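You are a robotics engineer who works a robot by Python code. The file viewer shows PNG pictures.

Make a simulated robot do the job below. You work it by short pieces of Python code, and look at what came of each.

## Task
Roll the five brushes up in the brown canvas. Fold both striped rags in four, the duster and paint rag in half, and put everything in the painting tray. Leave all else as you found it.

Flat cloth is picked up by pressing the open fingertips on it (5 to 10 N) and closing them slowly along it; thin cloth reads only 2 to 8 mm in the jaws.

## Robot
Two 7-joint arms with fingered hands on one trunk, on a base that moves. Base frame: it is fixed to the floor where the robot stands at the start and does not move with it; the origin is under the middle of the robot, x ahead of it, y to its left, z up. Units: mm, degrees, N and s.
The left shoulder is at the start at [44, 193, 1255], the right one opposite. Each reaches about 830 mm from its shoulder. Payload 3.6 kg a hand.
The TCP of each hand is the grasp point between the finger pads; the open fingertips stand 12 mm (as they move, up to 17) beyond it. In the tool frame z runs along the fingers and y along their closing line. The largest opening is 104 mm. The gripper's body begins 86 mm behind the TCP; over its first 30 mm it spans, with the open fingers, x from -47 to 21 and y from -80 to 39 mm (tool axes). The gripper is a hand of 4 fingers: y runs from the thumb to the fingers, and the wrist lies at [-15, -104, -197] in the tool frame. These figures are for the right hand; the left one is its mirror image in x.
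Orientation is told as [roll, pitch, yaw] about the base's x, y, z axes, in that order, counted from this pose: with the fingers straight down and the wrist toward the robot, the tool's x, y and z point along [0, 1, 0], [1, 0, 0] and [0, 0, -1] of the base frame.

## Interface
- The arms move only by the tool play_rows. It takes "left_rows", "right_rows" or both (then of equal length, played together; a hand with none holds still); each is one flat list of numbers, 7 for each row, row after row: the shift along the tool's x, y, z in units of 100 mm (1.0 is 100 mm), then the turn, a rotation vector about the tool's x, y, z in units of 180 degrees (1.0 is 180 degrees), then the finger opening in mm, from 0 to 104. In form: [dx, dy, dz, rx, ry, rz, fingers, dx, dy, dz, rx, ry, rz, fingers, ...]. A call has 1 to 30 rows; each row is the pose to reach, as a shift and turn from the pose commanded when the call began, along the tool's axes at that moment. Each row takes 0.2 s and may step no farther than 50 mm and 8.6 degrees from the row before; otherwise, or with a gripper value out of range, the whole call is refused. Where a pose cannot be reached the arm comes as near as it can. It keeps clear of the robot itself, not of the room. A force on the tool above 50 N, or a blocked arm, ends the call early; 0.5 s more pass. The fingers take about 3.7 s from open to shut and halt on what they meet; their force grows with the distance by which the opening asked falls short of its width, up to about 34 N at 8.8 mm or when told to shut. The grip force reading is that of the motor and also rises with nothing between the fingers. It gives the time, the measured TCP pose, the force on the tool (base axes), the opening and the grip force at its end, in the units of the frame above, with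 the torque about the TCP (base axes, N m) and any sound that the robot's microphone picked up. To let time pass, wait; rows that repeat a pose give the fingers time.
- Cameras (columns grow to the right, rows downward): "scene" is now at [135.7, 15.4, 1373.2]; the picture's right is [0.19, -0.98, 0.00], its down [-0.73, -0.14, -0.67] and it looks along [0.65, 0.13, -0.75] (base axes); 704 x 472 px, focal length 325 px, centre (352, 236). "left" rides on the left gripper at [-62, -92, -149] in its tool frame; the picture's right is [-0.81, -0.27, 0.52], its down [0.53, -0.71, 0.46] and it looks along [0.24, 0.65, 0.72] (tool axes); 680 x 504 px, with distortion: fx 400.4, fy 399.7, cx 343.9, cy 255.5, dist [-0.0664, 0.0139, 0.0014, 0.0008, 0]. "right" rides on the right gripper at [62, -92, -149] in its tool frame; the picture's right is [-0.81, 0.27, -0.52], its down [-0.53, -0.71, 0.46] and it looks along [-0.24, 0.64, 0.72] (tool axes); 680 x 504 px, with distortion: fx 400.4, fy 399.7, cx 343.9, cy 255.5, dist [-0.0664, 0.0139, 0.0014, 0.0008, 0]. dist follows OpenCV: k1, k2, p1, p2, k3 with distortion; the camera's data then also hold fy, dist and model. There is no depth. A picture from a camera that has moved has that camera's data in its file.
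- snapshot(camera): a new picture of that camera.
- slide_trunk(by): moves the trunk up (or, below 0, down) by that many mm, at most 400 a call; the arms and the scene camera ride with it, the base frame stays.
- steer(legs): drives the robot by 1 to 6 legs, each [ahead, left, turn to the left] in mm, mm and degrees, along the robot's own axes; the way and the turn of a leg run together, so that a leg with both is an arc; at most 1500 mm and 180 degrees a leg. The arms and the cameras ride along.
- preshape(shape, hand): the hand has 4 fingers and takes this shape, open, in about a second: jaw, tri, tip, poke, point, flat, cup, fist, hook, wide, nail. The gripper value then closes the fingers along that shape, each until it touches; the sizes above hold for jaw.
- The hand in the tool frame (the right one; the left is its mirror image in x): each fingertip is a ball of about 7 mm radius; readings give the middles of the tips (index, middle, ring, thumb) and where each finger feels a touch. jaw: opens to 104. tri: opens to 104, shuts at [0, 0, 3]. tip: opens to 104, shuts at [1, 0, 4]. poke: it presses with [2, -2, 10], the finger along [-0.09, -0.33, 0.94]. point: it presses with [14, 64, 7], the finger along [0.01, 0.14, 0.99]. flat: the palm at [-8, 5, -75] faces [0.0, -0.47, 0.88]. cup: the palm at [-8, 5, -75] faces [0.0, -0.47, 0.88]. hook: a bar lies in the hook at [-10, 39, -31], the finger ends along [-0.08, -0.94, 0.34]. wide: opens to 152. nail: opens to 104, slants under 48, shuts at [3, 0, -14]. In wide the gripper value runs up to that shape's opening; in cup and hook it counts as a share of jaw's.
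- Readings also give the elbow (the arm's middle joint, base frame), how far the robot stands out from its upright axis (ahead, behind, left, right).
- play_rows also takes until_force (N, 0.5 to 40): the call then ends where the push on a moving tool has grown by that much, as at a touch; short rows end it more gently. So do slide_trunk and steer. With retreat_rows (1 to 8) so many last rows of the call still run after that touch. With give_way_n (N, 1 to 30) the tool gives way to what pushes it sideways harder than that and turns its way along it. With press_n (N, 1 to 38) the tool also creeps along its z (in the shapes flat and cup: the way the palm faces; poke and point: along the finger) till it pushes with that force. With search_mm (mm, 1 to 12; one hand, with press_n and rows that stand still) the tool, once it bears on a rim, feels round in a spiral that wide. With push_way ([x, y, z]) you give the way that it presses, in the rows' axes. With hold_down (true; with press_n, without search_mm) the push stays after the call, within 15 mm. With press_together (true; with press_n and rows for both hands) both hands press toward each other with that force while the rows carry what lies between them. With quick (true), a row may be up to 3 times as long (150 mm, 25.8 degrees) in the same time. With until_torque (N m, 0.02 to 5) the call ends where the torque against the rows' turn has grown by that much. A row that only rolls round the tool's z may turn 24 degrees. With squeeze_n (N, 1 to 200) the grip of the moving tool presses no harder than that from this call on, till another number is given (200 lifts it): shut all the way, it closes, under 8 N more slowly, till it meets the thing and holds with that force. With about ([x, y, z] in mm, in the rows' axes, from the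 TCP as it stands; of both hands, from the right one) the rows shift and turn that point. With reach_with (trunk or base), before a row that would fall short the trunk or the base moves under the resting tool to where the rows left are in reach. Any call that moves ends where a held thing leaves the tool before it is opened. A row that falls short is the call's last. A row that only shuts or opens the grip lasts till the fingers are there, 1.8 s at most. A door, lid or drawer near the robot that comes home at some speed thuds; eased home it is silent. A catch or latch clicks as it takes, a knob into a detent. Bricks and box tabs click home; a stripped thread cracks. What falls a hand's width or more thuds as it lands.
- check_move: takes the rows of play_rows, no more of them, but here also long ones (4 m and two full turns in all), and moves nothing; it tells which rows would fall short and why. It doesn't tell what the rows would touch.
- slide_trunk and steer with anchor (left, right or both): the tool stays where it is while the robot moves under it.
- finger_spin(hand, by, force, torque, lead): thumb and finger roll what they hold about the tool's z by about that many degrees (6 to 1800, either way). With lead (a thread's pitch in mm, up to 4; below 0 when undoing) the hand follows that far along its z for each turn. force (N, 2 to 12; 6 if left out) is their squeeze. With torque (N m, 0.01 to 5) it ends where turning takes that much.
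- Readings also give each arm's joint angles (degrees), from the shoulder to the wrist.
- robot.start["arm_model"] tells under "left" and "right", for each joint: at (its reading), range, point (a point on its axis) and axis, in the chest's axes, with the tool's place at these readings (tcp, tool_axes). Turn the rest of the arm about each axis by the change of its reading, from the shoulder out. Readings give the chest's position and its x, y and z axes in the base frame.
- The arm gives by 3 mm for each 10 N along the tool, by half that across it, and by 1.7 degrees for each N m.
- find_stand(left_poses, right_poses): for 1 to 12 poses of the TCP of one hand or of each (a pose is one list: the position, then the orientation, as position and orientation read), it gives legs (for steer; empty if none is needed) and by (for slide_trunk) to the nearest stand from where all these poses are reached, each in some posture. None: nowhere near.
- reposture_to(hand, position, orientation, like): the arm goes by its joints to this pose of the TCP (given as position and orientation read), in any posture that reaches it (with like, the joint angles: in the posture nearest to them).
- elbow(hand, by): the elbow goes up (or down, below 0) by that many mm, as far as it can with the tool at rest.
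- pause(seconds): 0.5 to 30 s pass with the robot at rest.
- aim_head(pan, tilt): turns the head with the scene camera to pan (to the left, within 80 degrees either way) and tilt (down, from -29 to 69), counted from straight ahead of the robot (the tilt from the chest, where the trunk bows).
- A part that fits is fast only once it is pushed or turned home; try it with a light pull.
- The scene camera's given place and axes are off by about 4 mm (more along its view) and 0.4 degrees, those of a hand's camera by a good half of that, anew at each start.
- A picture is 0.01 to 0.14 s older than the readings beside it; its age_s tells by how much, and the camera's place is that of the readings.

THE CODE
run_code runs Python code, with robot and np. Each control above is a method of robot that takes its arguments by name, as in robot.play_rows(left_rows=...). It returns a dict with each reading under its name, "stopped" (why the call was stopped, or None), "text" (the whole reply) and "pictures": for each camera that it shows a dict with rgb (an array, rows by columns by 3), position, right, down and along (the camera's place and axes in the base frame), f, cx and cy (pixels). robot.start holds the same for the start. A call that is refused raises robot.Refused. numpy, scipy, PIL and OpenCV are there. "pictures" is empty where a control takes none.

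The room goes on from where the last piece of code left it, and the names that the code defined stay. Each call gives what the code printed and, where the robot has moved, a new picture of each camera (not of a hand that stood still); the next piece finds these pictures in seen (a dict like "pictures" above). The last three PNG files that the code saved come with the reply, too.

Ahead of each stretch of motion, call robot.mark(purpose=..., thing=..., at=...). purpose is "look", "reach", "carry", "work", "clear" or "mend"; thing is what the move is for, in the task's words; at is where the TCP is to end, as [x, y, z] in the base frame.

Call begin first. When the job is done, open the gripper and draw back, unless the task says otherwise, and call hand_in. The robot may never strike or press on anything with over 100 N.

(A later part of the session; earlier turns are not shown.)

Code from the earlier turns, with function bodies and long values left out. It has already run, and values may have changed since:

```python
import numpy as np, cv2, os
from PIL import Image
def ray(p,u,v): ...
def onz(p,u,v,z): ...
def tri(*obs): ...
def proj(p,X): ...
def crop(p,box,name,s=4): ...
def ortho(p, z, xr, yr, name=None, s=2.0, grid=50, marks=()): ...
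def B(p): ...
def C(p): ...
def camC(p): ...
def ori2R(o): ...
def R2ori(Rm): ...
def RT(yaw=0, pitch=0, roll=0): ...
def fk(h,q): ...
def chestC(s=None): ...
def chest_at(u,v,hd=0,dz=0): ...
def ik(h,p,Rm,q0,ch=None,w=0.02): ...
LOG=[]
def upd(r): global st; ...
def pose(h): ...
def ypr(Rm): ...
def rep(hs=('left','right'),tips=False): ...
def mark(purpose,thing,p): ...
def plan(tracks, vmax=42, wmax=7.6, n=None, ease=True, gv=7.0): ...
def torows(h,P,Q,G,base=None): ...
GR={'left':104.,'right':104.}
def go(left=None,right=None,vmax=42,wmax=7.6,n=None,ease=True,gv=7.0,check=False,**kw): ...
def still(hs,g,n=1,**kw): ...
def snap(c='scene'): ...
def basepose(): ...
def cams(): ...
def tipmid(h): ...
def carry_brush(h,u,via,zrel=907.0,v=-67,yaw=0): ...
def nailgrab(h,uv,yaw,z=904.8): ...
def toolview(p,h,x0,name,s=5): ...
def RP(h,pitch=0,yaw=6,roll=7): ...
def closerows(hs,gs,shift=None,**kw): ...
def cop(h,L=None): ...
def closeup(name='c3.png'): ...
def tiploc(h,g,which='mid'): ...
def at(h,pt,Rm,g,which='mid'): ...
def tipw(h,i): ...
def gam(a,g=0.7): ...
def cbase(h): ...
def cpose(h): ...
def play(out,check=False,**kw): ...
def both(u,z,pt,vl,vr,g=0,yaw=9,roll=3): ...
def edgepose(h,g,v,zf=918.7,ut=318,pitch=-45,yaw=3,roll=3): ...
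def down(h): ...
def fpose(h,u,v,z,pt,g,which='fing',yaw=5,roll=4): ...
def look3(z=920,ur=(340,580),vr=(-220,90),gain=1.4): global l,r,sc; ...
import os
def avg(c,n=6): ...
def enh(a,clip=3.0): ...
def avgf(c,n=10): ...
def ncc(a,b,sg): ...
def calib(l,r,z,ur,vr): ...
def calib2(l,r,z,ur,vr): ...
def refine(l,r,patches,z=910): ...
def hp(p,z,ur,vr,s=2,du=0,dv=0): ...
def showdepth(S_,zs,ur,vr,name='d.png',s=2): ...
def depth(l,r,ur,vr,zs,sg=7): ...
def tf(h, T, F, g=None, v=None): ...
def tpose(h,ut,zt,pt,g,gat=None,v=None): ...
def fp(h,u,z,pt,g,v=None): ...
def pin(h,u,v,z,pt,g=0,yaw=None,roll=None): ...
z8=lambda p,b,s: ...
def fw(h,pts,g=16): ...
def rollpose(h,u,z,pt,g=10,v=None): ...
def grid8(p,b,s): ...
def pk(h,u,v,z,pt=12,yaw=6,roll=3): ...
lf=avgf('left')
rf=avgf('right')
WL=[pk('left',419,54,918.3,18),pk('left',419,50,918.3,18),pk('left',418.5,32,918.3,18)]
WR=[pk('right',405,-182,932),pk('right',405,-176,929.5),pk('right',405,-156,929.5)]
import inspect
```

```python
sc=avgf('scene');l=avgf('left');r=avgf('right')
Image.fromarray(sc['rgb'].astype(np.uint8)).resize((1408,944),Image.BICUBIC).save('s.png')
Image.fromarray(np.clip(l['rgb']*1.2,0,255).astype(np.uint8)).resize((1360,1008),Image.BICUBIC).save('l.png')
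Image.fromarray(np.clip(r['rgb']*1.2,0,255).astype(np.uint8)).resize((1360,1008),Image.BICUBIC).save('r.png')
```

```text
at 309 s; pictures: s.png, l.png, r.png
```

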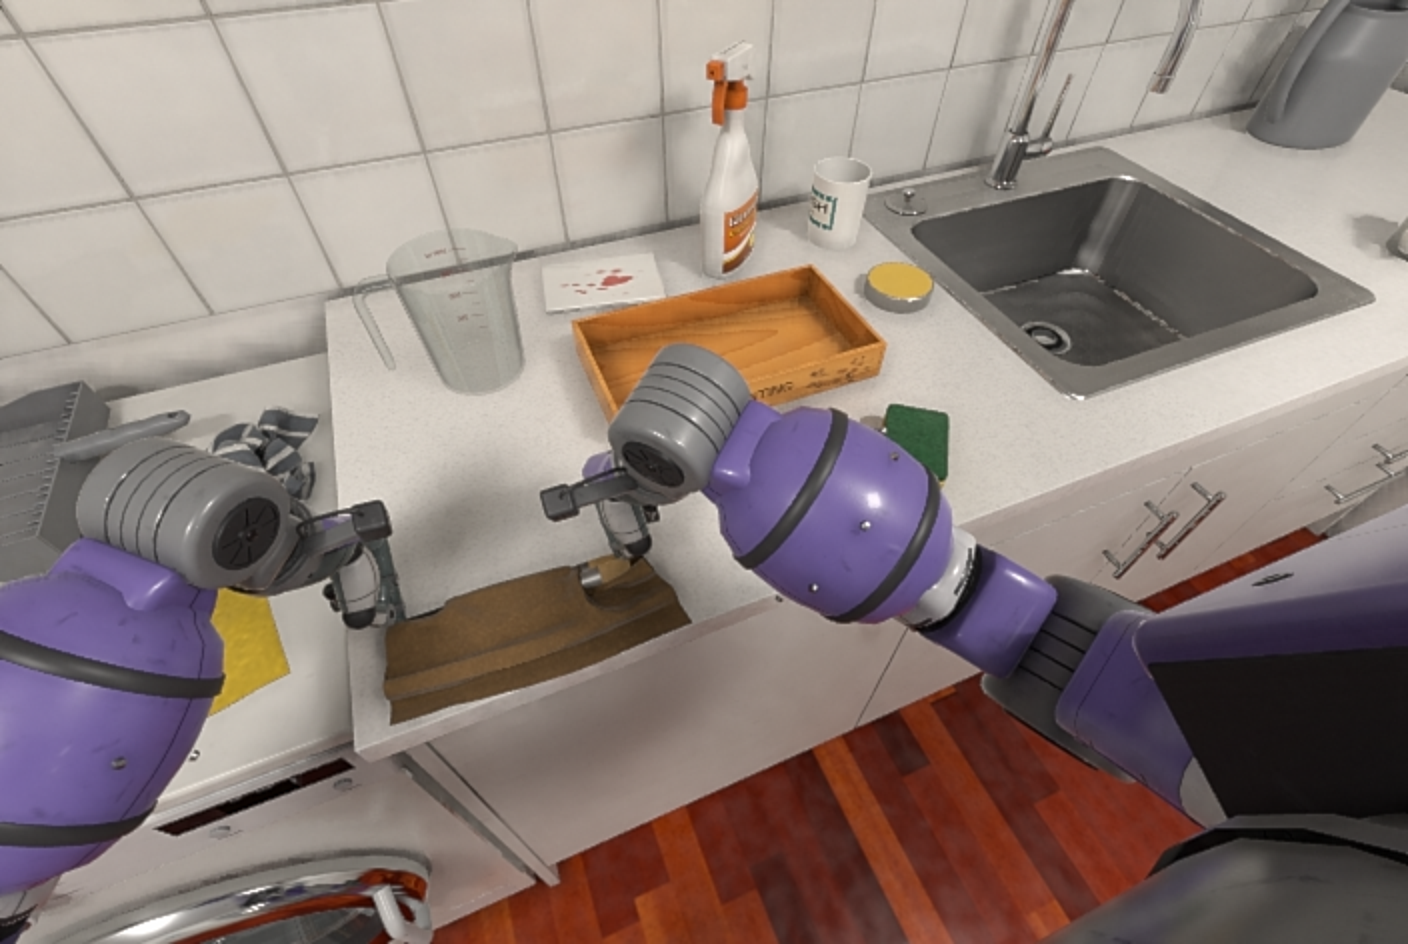

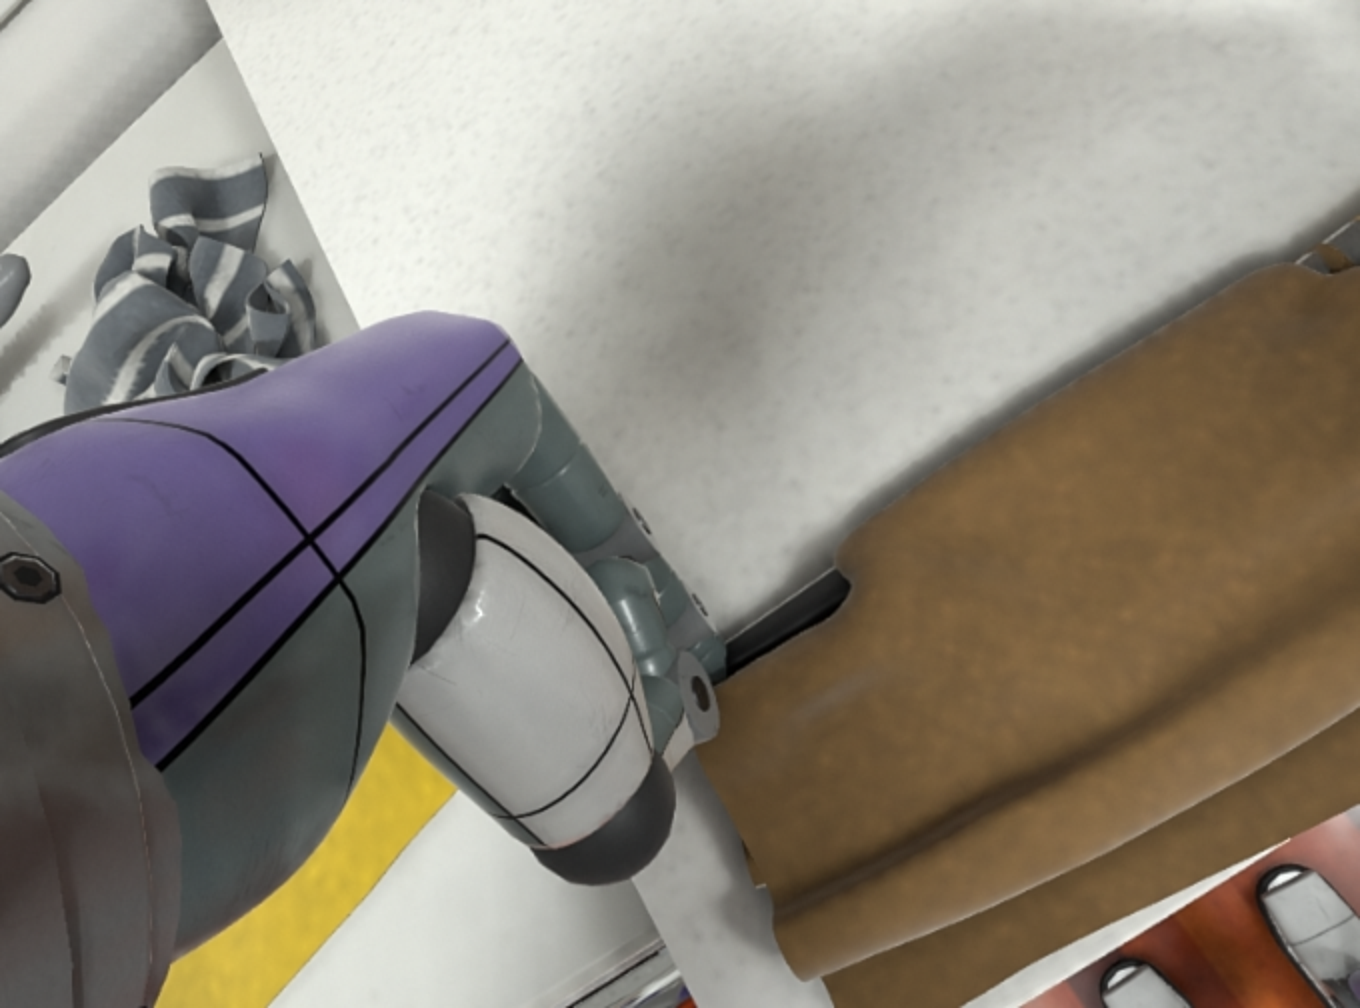

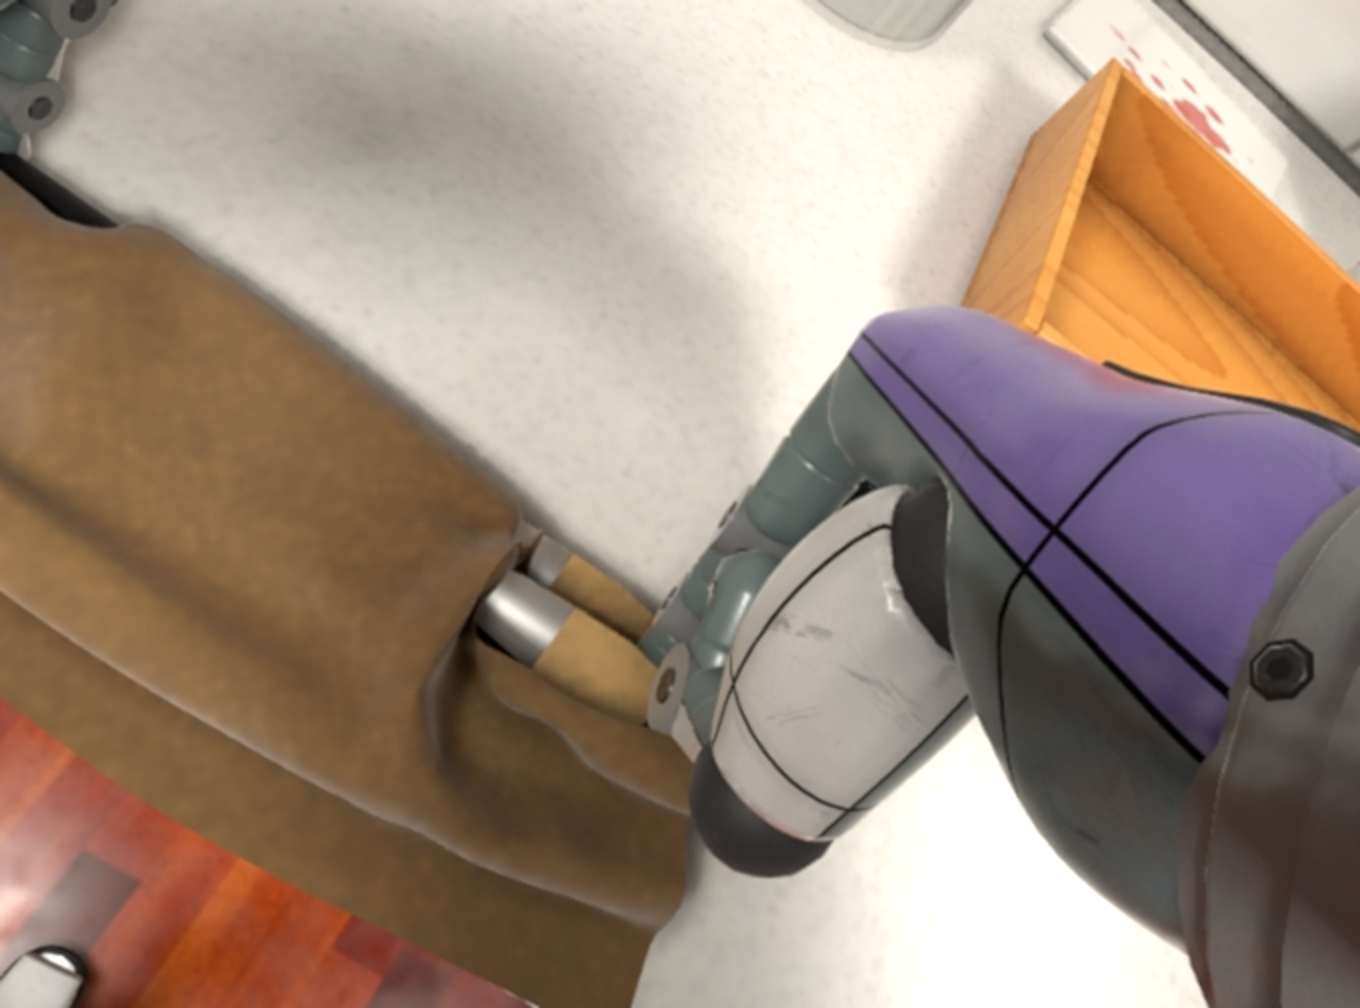

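```python
print(os.listdir('.'))
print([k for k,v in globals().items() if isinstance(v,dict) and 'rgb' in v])
p0=camC(robot.start['pictures']['scene'])
ortho(p0,915,(320,660),(-240,110),'o0.png',s=3.2,grid=20)
for L in LOG[-8:]:
    print(L['clock'],C(L['left_position']).round(1),C(L['left_force']).round(1),C(L['right_position']).round(1),C(L['right_force']).round(1),L['stopped'])
```

```text
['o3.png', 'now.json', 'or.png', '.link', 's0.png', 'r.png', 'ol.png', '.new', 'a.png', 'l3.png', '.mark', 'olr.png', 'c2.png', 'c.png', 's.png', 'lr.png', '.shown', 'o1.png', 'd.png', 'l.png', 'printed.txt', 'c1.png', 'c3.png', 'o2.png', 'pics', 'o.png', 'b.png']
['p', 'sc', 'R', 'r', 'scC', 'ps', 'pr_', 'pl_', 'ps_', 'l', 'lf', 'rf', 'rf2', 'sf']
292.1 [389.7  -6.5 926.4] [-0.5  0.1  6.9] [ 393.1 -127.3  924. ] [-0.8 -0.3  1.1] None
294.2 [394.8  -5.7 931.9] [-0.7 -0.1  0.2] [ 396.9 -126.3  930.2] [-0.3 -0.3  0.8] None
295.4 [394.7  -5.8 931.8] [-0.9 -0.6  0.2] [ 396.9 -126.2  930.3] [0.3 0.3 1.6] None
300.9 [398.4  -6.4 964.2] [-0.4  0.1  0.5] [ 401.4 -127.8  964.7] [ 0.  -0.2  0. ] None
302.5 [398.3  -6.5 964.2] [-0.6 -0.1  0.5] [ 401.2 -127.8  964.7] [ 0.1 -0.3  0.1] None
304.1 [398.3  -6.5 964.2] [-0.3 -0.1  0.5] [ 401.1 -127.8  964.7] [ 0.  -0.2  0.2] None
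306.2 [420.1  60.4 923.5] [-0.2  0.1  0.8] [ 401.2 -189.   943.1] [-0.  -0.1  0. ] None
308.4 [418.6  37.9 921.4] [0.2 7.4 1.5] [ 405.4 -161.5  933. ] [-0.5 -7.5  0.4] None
at 309 s; pictures: o0.png
```

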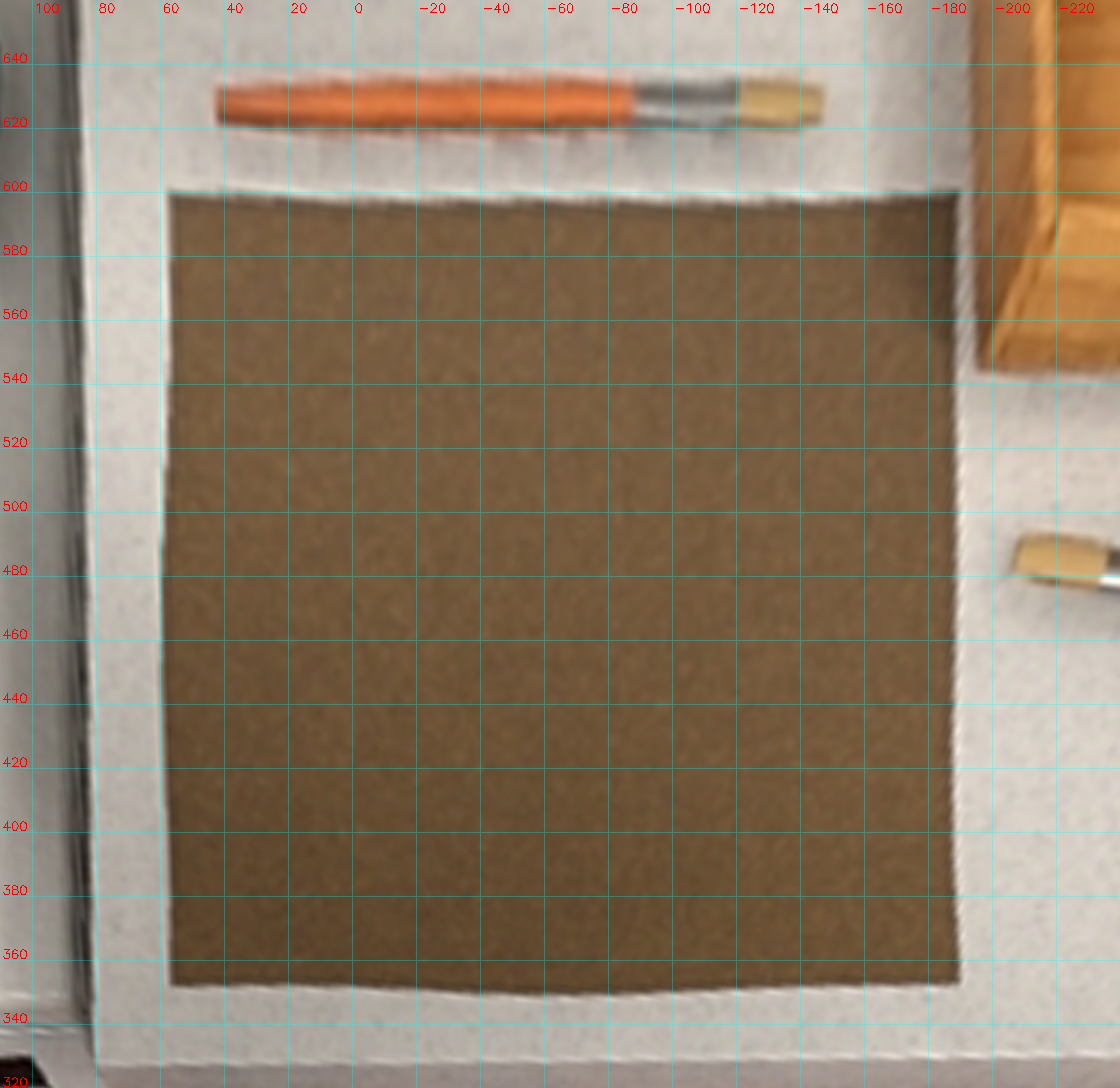

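```python
print(os.listdir('pics')[:20],len(os.listdir('pics')))
ortho(p0,915,(320,700),(-520,110),'o0.png',s=2.3,grid=20)
look3(925,ur=(310,470),vr=(-220,90))
```

```text
['294_right.json', '222_right.json', '136_right.png', '220_scene.json', '459_right.png', '001_scene.png', '371_right.json', '576_scene.json', '312_left.png', '544_left.json', '627_left.png', '438_right.json', '090_right.png', '014_left.png', '007_left.json', '573_right.png', '513_scene.png', '371_left.png', '422_right.png', '493_left.png'] 1408
at 309 s; pictures: o0.png, l3.png
```

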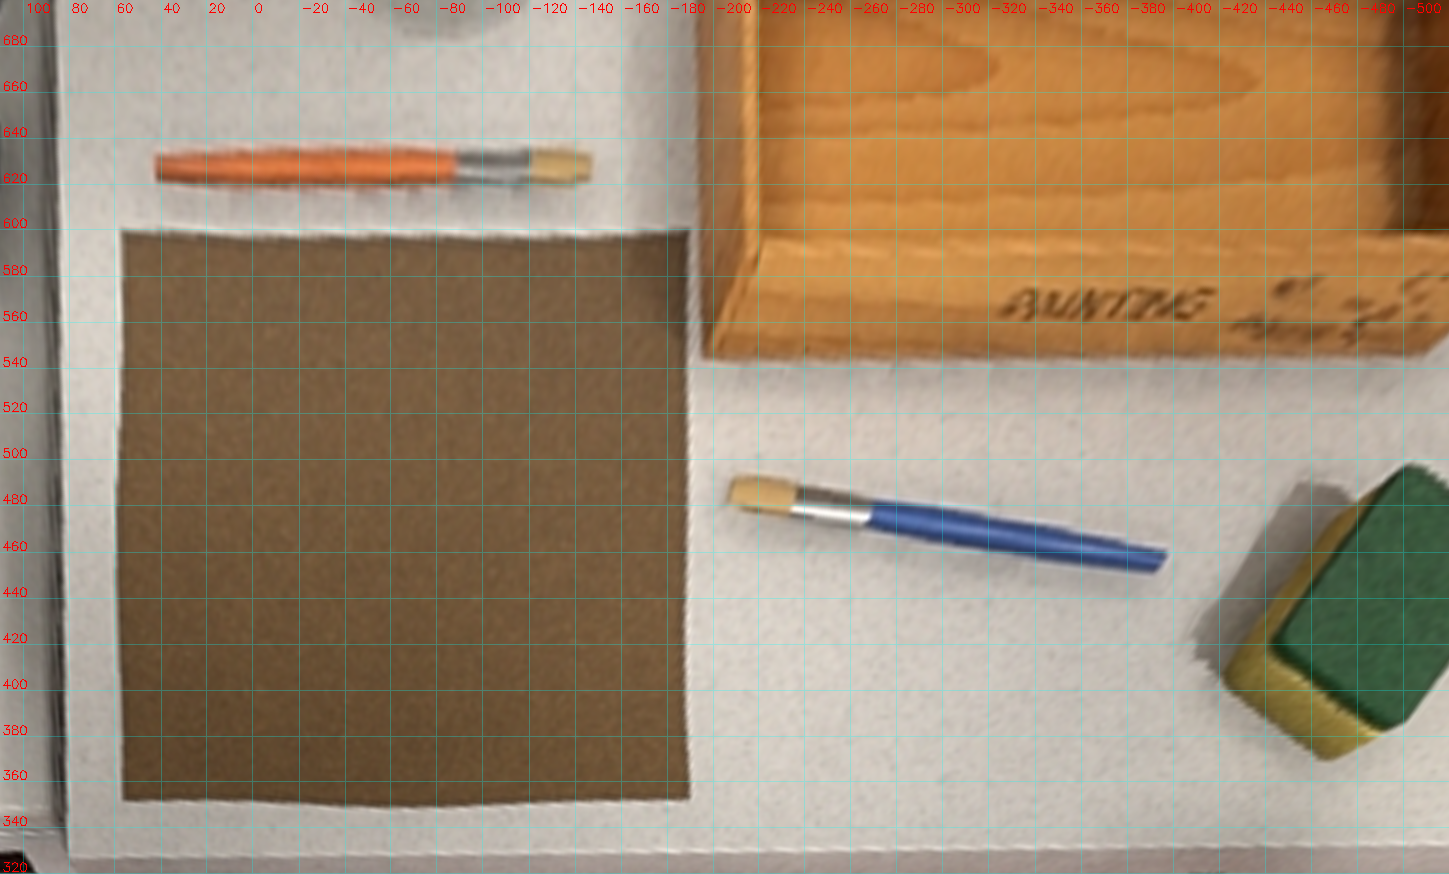

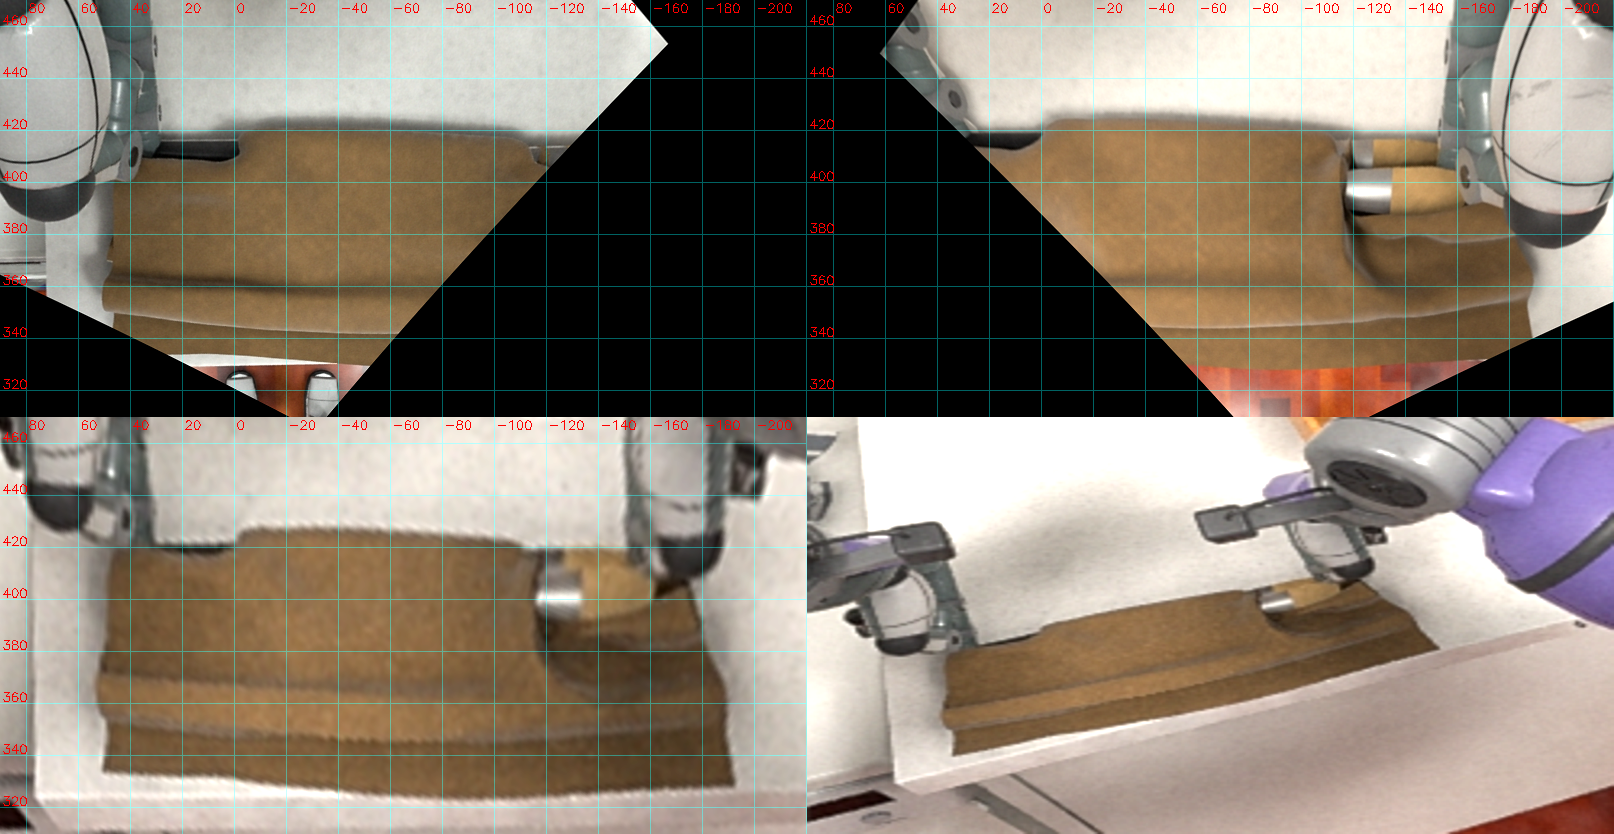

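```python
fs=sorted(f for f in os.listdir('pics') if f.endswith('scene.png'))
print(len(fs),fs[:60])
sel=fs[:60:2][:24]
ims=[np.array(Image.open('pics/'+f).convert('RGB').resize((352,236))) for f in sel]
for im,f in zip(ims,sel): cv2.putText(im,f[:3],(3,15),0,0.6,(255,0,0),2)
Image.fromarray(np.vstack([np.hstack(ims[i:i+4]) for i in range(0,24,4)])).save('a.png')
```

```text
171 ['000_scene.png', '001_scene.png', '003_scene.png', '007_scene.png', '010_scene.png', '014_scene.png', '017_scene.png', '020_scene.png', '026_scene.png', '030_scene.png', '031_scene.png', '041_scene.png', '042_scene.png', '048_scene.png', '052_scene.png', '053_scene.png', '059_scene.png', '064_scene.png', '065_scene.png', '068_scene.png', '072_scene.png', '074_scene.png', '076_scene.png', '080_scene.png', '083_scene.png', '087_scene.png', '092_scene.png', '094_scene.png', '096_scene.png', '100_scene.png', '103_scene.png', '105_scene.png', '109_scene.png', '115_scene.png', '119_scene.png', '123_scene.png', '127_scene.png', '131_scene.png', '137_scene.png', '141_scene.png', '145_scene.png', '152_scene.png', '156_scene.png', '159_scene.png', '160_scene.png', '163_scene.png', '166_scene.png', '168_scene.png', '169_scene.png', '171_scene.png', '172_scene.png', '176_scene.png', '178_scene.png', '179_scene.png', '183_scene.png', '184_scene.png', '185_scene.png', '187_scene.png', '193_scene.png', '194_scene.png']
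at 309 s; pictures: a.png
```

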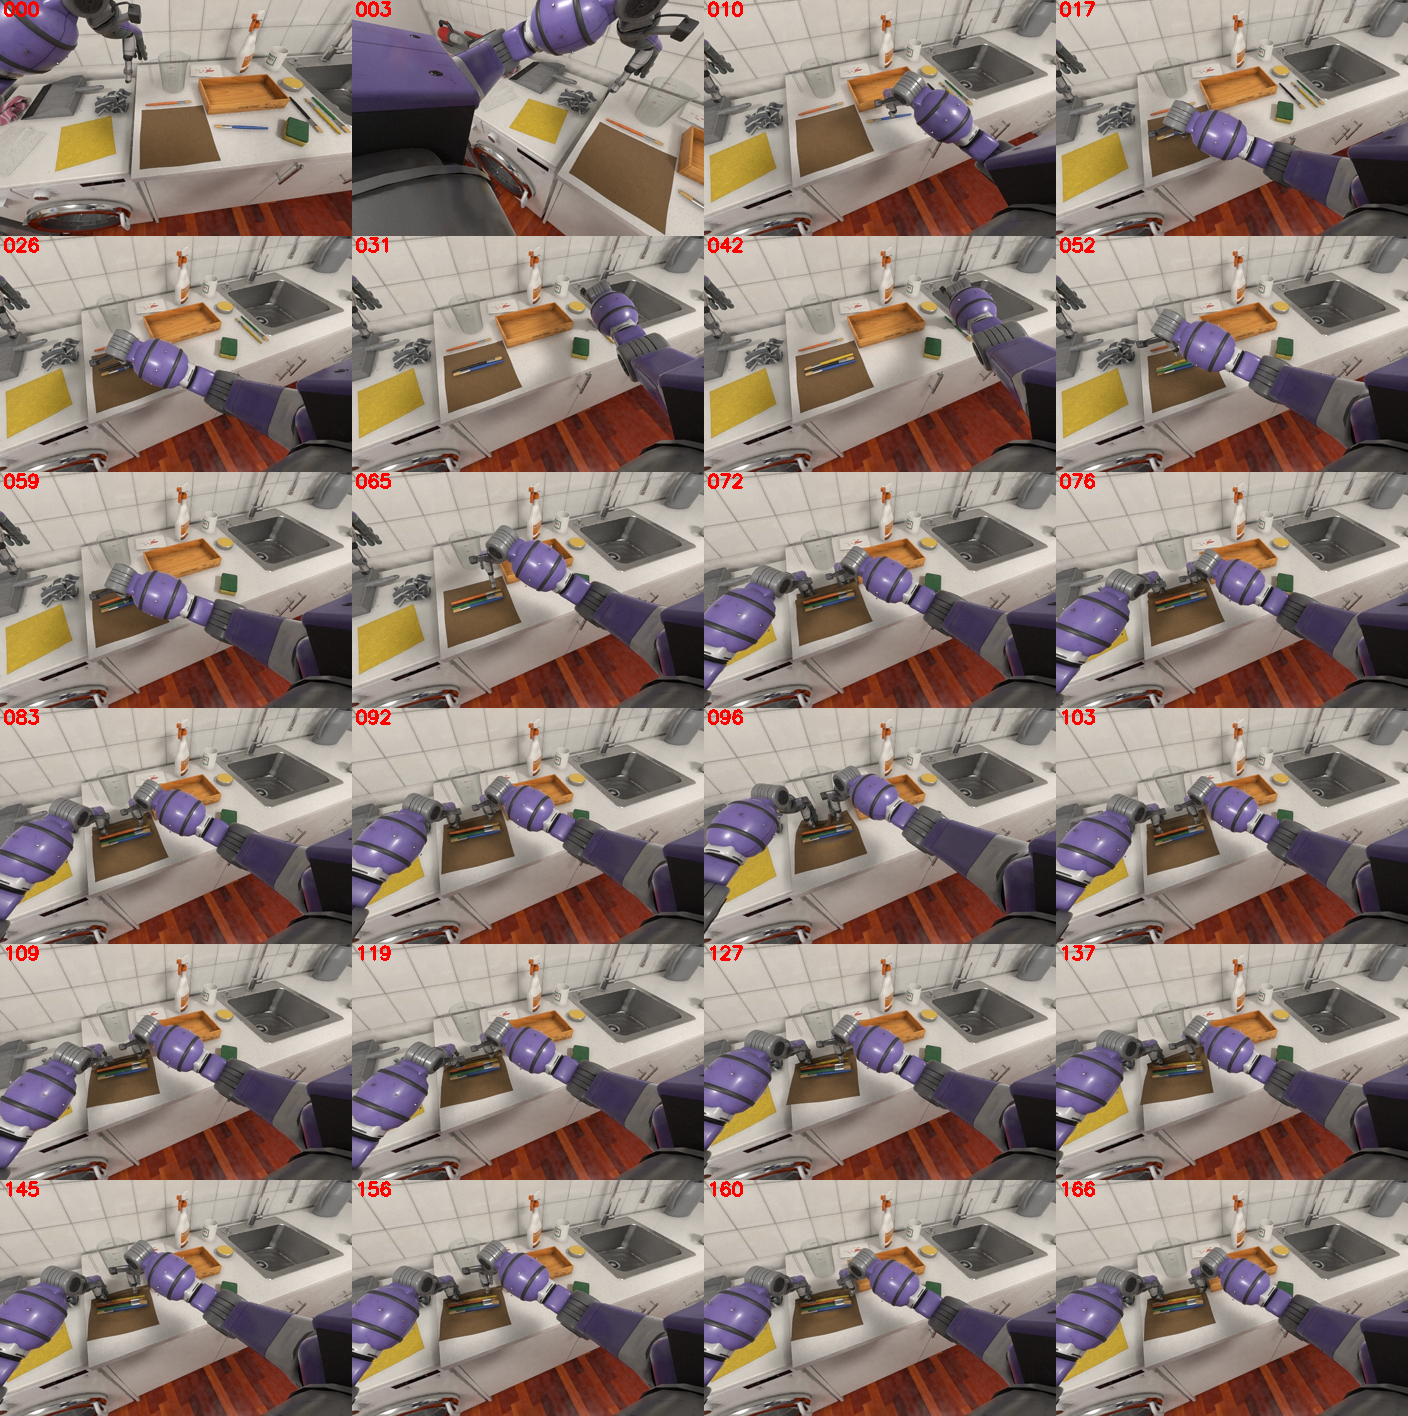

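```python
import json
def loadpic(n):
    j=json.load(open('pics/'+n+'.json'));j['rgb']=np.array(Image.open('pics/'+n+'.png').convert('RGB'));return camC(j)
print(json.load(open('pics/065_scene.json')))
ortho(loadpic('065_scene'),918,(420,620),(-220,90),'a.png',s=4,grid=20)
al=sorted(f[:-4] for f in os.listdir('pics') if f.endswith('.png'))
print(al[-110:])
```

```text
{'position': [115.4, -75.4, 1425.0], 'right': [-0.0729, -0.9973, 0.0], 'down': [-0.7632, 0.0558, -0.6438], 'along': [0.6421, -0.0469, -0.7652], 'f': 325.4, 'cx': 352.0, 'cy': 236.0, 'age_s': 0.052}
['579_scene', '580_scene', '581_scene', '582_scene', '583_scene', '584_scene', '585_scene', '587_scene', '588_left', '589_right', '590_left', '591_right', '592_left', '592_right', '592_scene', '593_left', '594_left', '595_left', '596_left', '597_left', '598_left', '599_left', '600_left', '601_left', '602_left', '603_right', '604_right', '605_right', '606_right', '607_right', '608_right', '609_right', '610_right', '611_right', '612_right', '613_scene', '614_scene', '615_scene', '616_scene', '617_scene', '618_scene', '619_scene', '620_scene', '621_scene', '622_scene', '625_left', '625_right', '625_scene', '627_left', '628_left', '629_left', '630_left', '631_left', '632_left', '633_left', '634_left', '635_left', '636_left', '637_right', '638_right', '639_right', '640_right', '641_right', '642_right', '643_right', '644_right', '645_right', '646_right', '647_left', '647_right', '647_scene', '649_scene', '650_left', '651_right', '652_left', '652_right', '652_scene', '653_scene', '654_scene', '655_scene', '656_scene', '657_scene', '658_scene', '659_scene', '660_scene', '661_scene', '662_scene', '663_left', '664_left', '665_left', '666_left', '667_left', '668_left', '669_left', '670_left', '671_left', '672_left', '673_right',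 '674_right', '675_right', '676_right', '677_right', '678_right', '679_right', '680_right', '681_right', '682_right', '683_scene', '684_left', '685_right']
at 309 s; pictures: a.png
```

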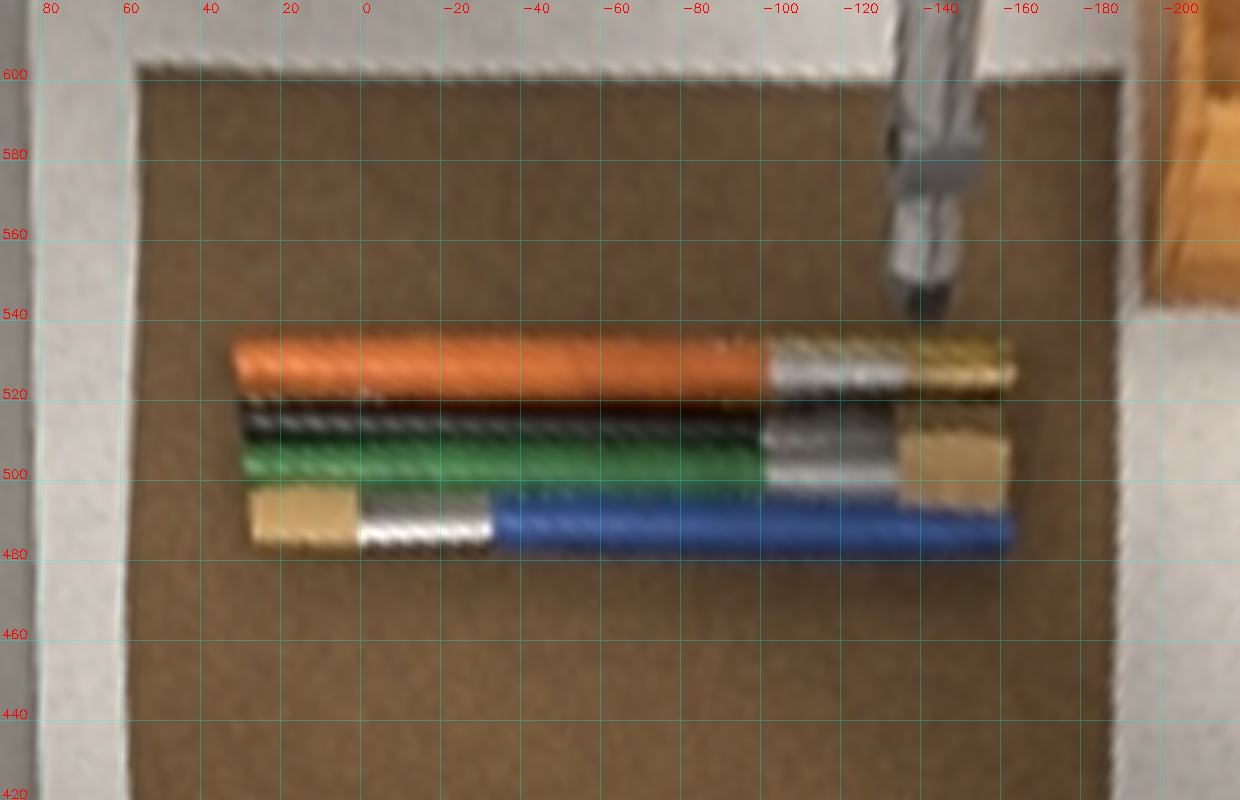

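```python
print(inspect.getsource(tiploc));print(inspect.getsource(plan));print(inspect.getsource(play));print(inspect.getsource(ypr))
for g in (0,10,20,40,60,80,104): print(g,[tiploc('right',g,w).round(1).tolist() for w in ('thumb','fing')])
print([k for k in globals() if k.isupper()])
```

```text
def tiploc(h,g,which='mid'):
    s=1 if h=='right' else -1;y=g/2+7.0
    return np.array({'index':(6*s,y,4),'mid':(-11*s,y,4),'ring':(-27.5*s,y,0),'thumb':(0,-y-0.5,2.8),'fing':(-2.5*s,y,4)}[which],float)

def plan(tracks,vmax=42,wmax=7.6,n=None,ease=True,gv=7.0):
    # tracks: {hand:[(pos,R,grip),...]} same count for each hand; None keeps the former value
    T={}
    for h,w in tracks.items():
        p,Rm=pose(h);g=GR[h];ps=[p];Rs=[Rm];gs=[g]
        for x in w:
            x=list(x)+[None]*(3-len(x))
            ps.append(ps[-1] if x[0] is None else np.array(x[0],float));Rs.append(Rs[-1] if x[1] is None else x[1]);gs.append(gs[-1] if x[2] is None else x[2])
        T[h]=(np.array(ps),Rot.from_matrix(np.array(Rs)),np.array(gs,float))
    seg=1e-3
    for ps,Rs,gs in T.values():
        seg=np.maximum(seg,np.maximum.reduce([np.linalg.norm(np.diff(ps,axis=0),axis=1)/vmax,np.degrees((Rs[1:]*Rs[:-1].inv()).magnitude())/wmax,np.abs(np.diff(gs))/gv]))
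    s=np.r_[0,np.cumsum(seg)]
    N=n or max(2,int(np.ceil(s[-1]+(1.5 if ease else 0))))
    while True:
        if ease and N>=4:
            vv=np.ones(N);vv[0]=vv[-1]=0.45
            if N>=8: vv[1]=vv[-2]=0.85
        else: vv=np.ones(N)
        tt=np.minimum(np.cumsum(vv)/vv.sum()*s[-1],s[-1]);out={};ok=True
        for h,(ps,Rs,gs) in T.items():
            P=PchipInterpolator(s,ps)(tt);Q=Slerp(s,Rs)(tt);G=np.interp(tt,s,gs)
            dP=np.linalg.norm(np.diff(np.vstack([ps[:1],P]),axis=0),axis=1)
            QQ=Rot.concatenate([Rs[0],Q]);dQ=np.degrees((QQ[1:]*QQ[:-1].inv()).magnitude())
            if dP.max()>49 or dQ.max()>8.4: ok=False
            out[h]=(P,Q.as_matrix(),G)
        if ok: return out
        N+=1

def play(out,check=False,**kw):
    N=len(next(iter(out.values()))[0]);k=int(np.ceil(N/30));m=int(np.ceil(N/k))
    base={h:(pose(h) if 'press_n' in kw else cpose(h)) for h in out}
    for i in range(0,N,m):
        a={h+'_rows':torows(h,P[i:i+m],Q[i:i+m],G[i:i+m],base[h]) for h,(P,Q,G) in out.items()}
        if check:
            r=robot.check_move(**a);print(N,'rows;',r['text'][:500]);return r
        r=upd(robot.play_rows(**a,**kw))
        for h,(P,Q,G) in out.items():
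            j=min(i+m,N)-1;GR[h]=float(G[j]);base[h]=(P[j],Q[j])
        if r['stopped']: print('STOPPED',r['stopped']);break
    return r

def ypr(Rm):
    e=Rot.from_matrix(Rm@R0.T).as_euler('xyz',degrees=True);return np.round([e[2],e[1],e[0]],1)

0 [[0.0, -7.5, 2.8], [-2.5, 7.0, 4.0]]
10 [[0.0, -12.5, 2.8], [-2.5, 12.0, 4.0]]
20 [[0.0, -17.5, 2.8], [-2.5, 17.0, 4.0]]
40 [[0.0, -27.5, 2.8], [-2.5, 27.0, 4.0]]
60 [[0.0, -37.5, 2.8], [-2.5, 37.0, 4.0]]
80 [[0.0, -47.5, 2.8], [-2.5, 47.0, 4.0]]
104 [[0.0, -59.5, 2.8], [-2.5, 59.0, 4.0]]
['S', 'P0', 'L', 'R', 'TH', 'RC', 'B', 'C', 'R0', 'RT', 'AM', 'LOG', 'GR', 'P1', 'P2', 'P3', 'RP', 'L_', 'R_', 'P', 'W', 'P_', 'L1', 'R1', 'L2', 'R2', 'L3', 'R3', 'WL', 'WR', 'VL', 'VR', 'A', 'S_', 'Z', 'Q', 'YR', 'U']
at 309 s; pictures: none, as the robot has not moved
```

```python
def tf3(h,T,F,which='index',zdes=(0,0,-1.),g=None):
    T=np.array(T,float);F=np.array(F,float);d=F-T;L=np.linalg.norm(d)
    dl=lambda gg:tiploc(h,gg,which)-tiploc(h,gg,'thumb')
    d0=dl(0);gg=np.sqrt(max(L*L-d0[0]**2-d0[2]**2,0))-d0[1];gg=max(gg,0)
    def fr(a,z):
        a=a/np.linalg.norm(a);z=np.array(z,float);z=z-a*(z@a);z/=np.linalg.norm(z);return np.stack([np.cross(a,z),a,z],1)
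    Rm=fr(d,zdes)@fr(dl(gg),(0,0,1.)).T
    return (T-Rm@tiploc(h,gg,'thumb'),Rm,gg if g is None else g)
pl,Rl=pose('left');pr,Rr=pose('right')
Lw=[(pl+[0,10,3],Rl,0),(pl+[0,35,45],Rl,0),((410,95,990),RP('left',5,6,3),0)]
Rw=[(pr+[0,-8,3],Rr,0),(pr+[-3,-14,30],Rr,0),((392,-172,985),RT(22,0,0),0)]
mark('mend','brushes through the canvas',(392,-172,985))
go(left=Lw,right=Rw,vmax=25)
upd(robot.preshape(shape='jaw',hand='right'));GR['right']=104.
rep(tips=True)
lf=avgf('left');rf=avgf('right');sf=avgf('scene')
look3(925,ur=(310,470),vr=(-220,90))
```

```text
t 311.5 stopped: None
  left [410.3  92.7 989.9] ypr [-6.   5.1 -3.7] w 0.0 gf 0.1 F [-0.3 -0.3  0.5] q [29, 40, -28, 124, 34, -88, 38] elb [ 125.  307. 1088.]
    tips [[-2.5, 0.7, 3.3], [8.2, -4.4, -47.1], [25.2, -7.5, -55.8], [-6.5, -3.8, -41.5]] -> [[410.5, 90.0, 986.7], [411.2, 103.9, 1036.6], [410.7, 121.6, 1044.4], [409.9, 89.0, 1031.9]] {}
  right [ 391.1 -169.3  984.9] ypr [22.5  0.   0.1] w 96.2 gf 0.1 F [ 0.1 -0.1  0. ] q [29, 34, -36, 128, 26, -86, 29] elb [ 134. -430. 1066.]
    tips [[5.5, 51.2, 4.8], [-11.2, 55.4, 3.8], [-27.1, 51.7, 1.8], [0.5, -56.0, 2.9]] -> [[436.3, -144.7, 980.1], [446.6, -158.5, 981.1], [449.3, -174.6, 983.1], [339.2, -190.3, 982.0]] {}
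at 317 s; pictures: scene, right, left, l3.png
```

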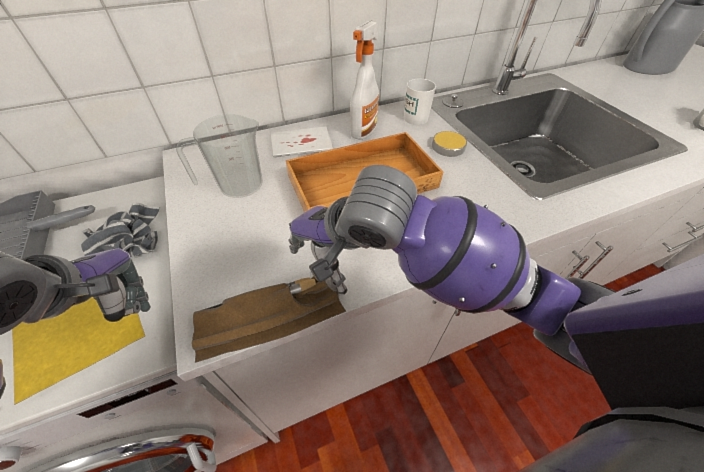

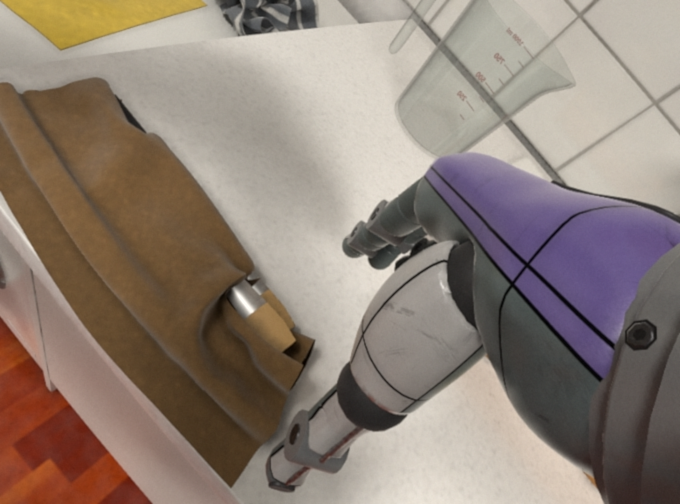

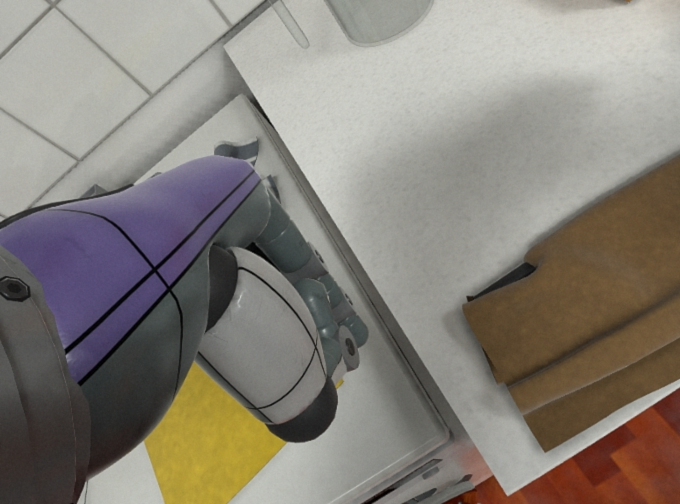

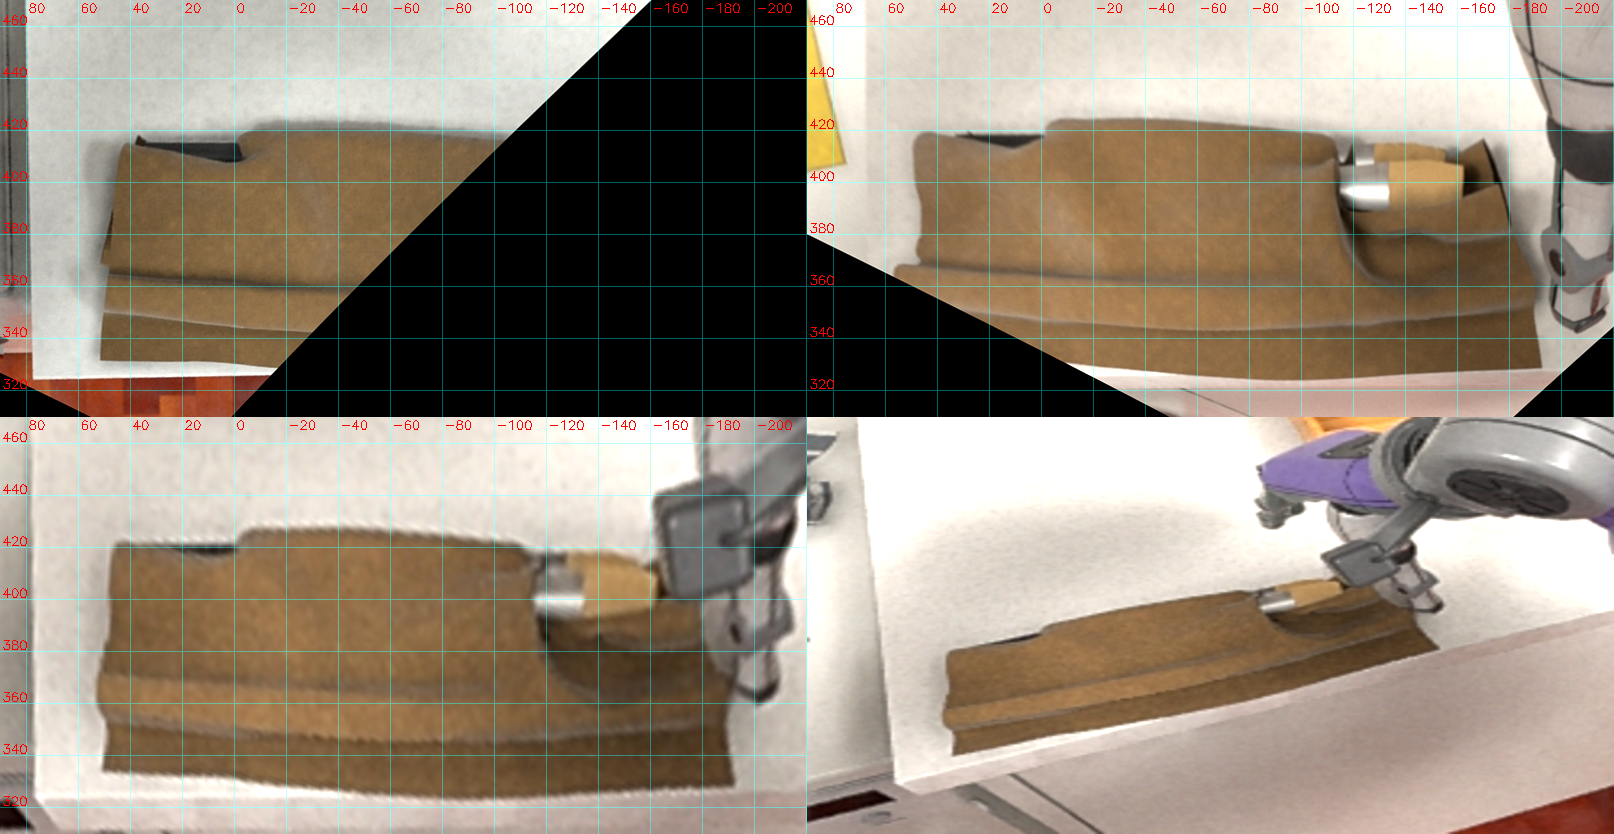

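```python
r646=loadpic('646_right');r651=loadpic('682_right')
def around(p,X,w=45):
    c=proj(p,X)[0].astype(int);return (max(c[0]-w,0),max(c[1]-w,0),max(c[0]-w,0)+2*w,max(c[1]-w,0)+2*w)
bs=[around(p,(400,-148,928),65) for p in (rf,r646)]
print(bs)
Image.fromarray(np.hstack([grid8(p,b,6) for p,b in zip((rf,r646),bs)])).save('a.png')
bs=[around(p,(400,20,922),70) for p in (lf,loadpic('636_left'))]
print(bs)
Image.fromarray(np.hstack([grid8(p,b,5.5) for p,b in zip((lf,loadpic('636_left')),bs)])).save('b.png')
```

```text
[(np.int64(209), np.int64(260), np.int64(339), np.int64(390)), (np.int64(192), np.int64(226), np.int64(322), np.int64(356))]
[(np.int64(441), np.int64(234), np.int64(581), np.int64(374)), (np.int64(375), np.int64(246), np.int64(515), np.int64(386))]
at 317 s; pictures: a.png, b.png
```

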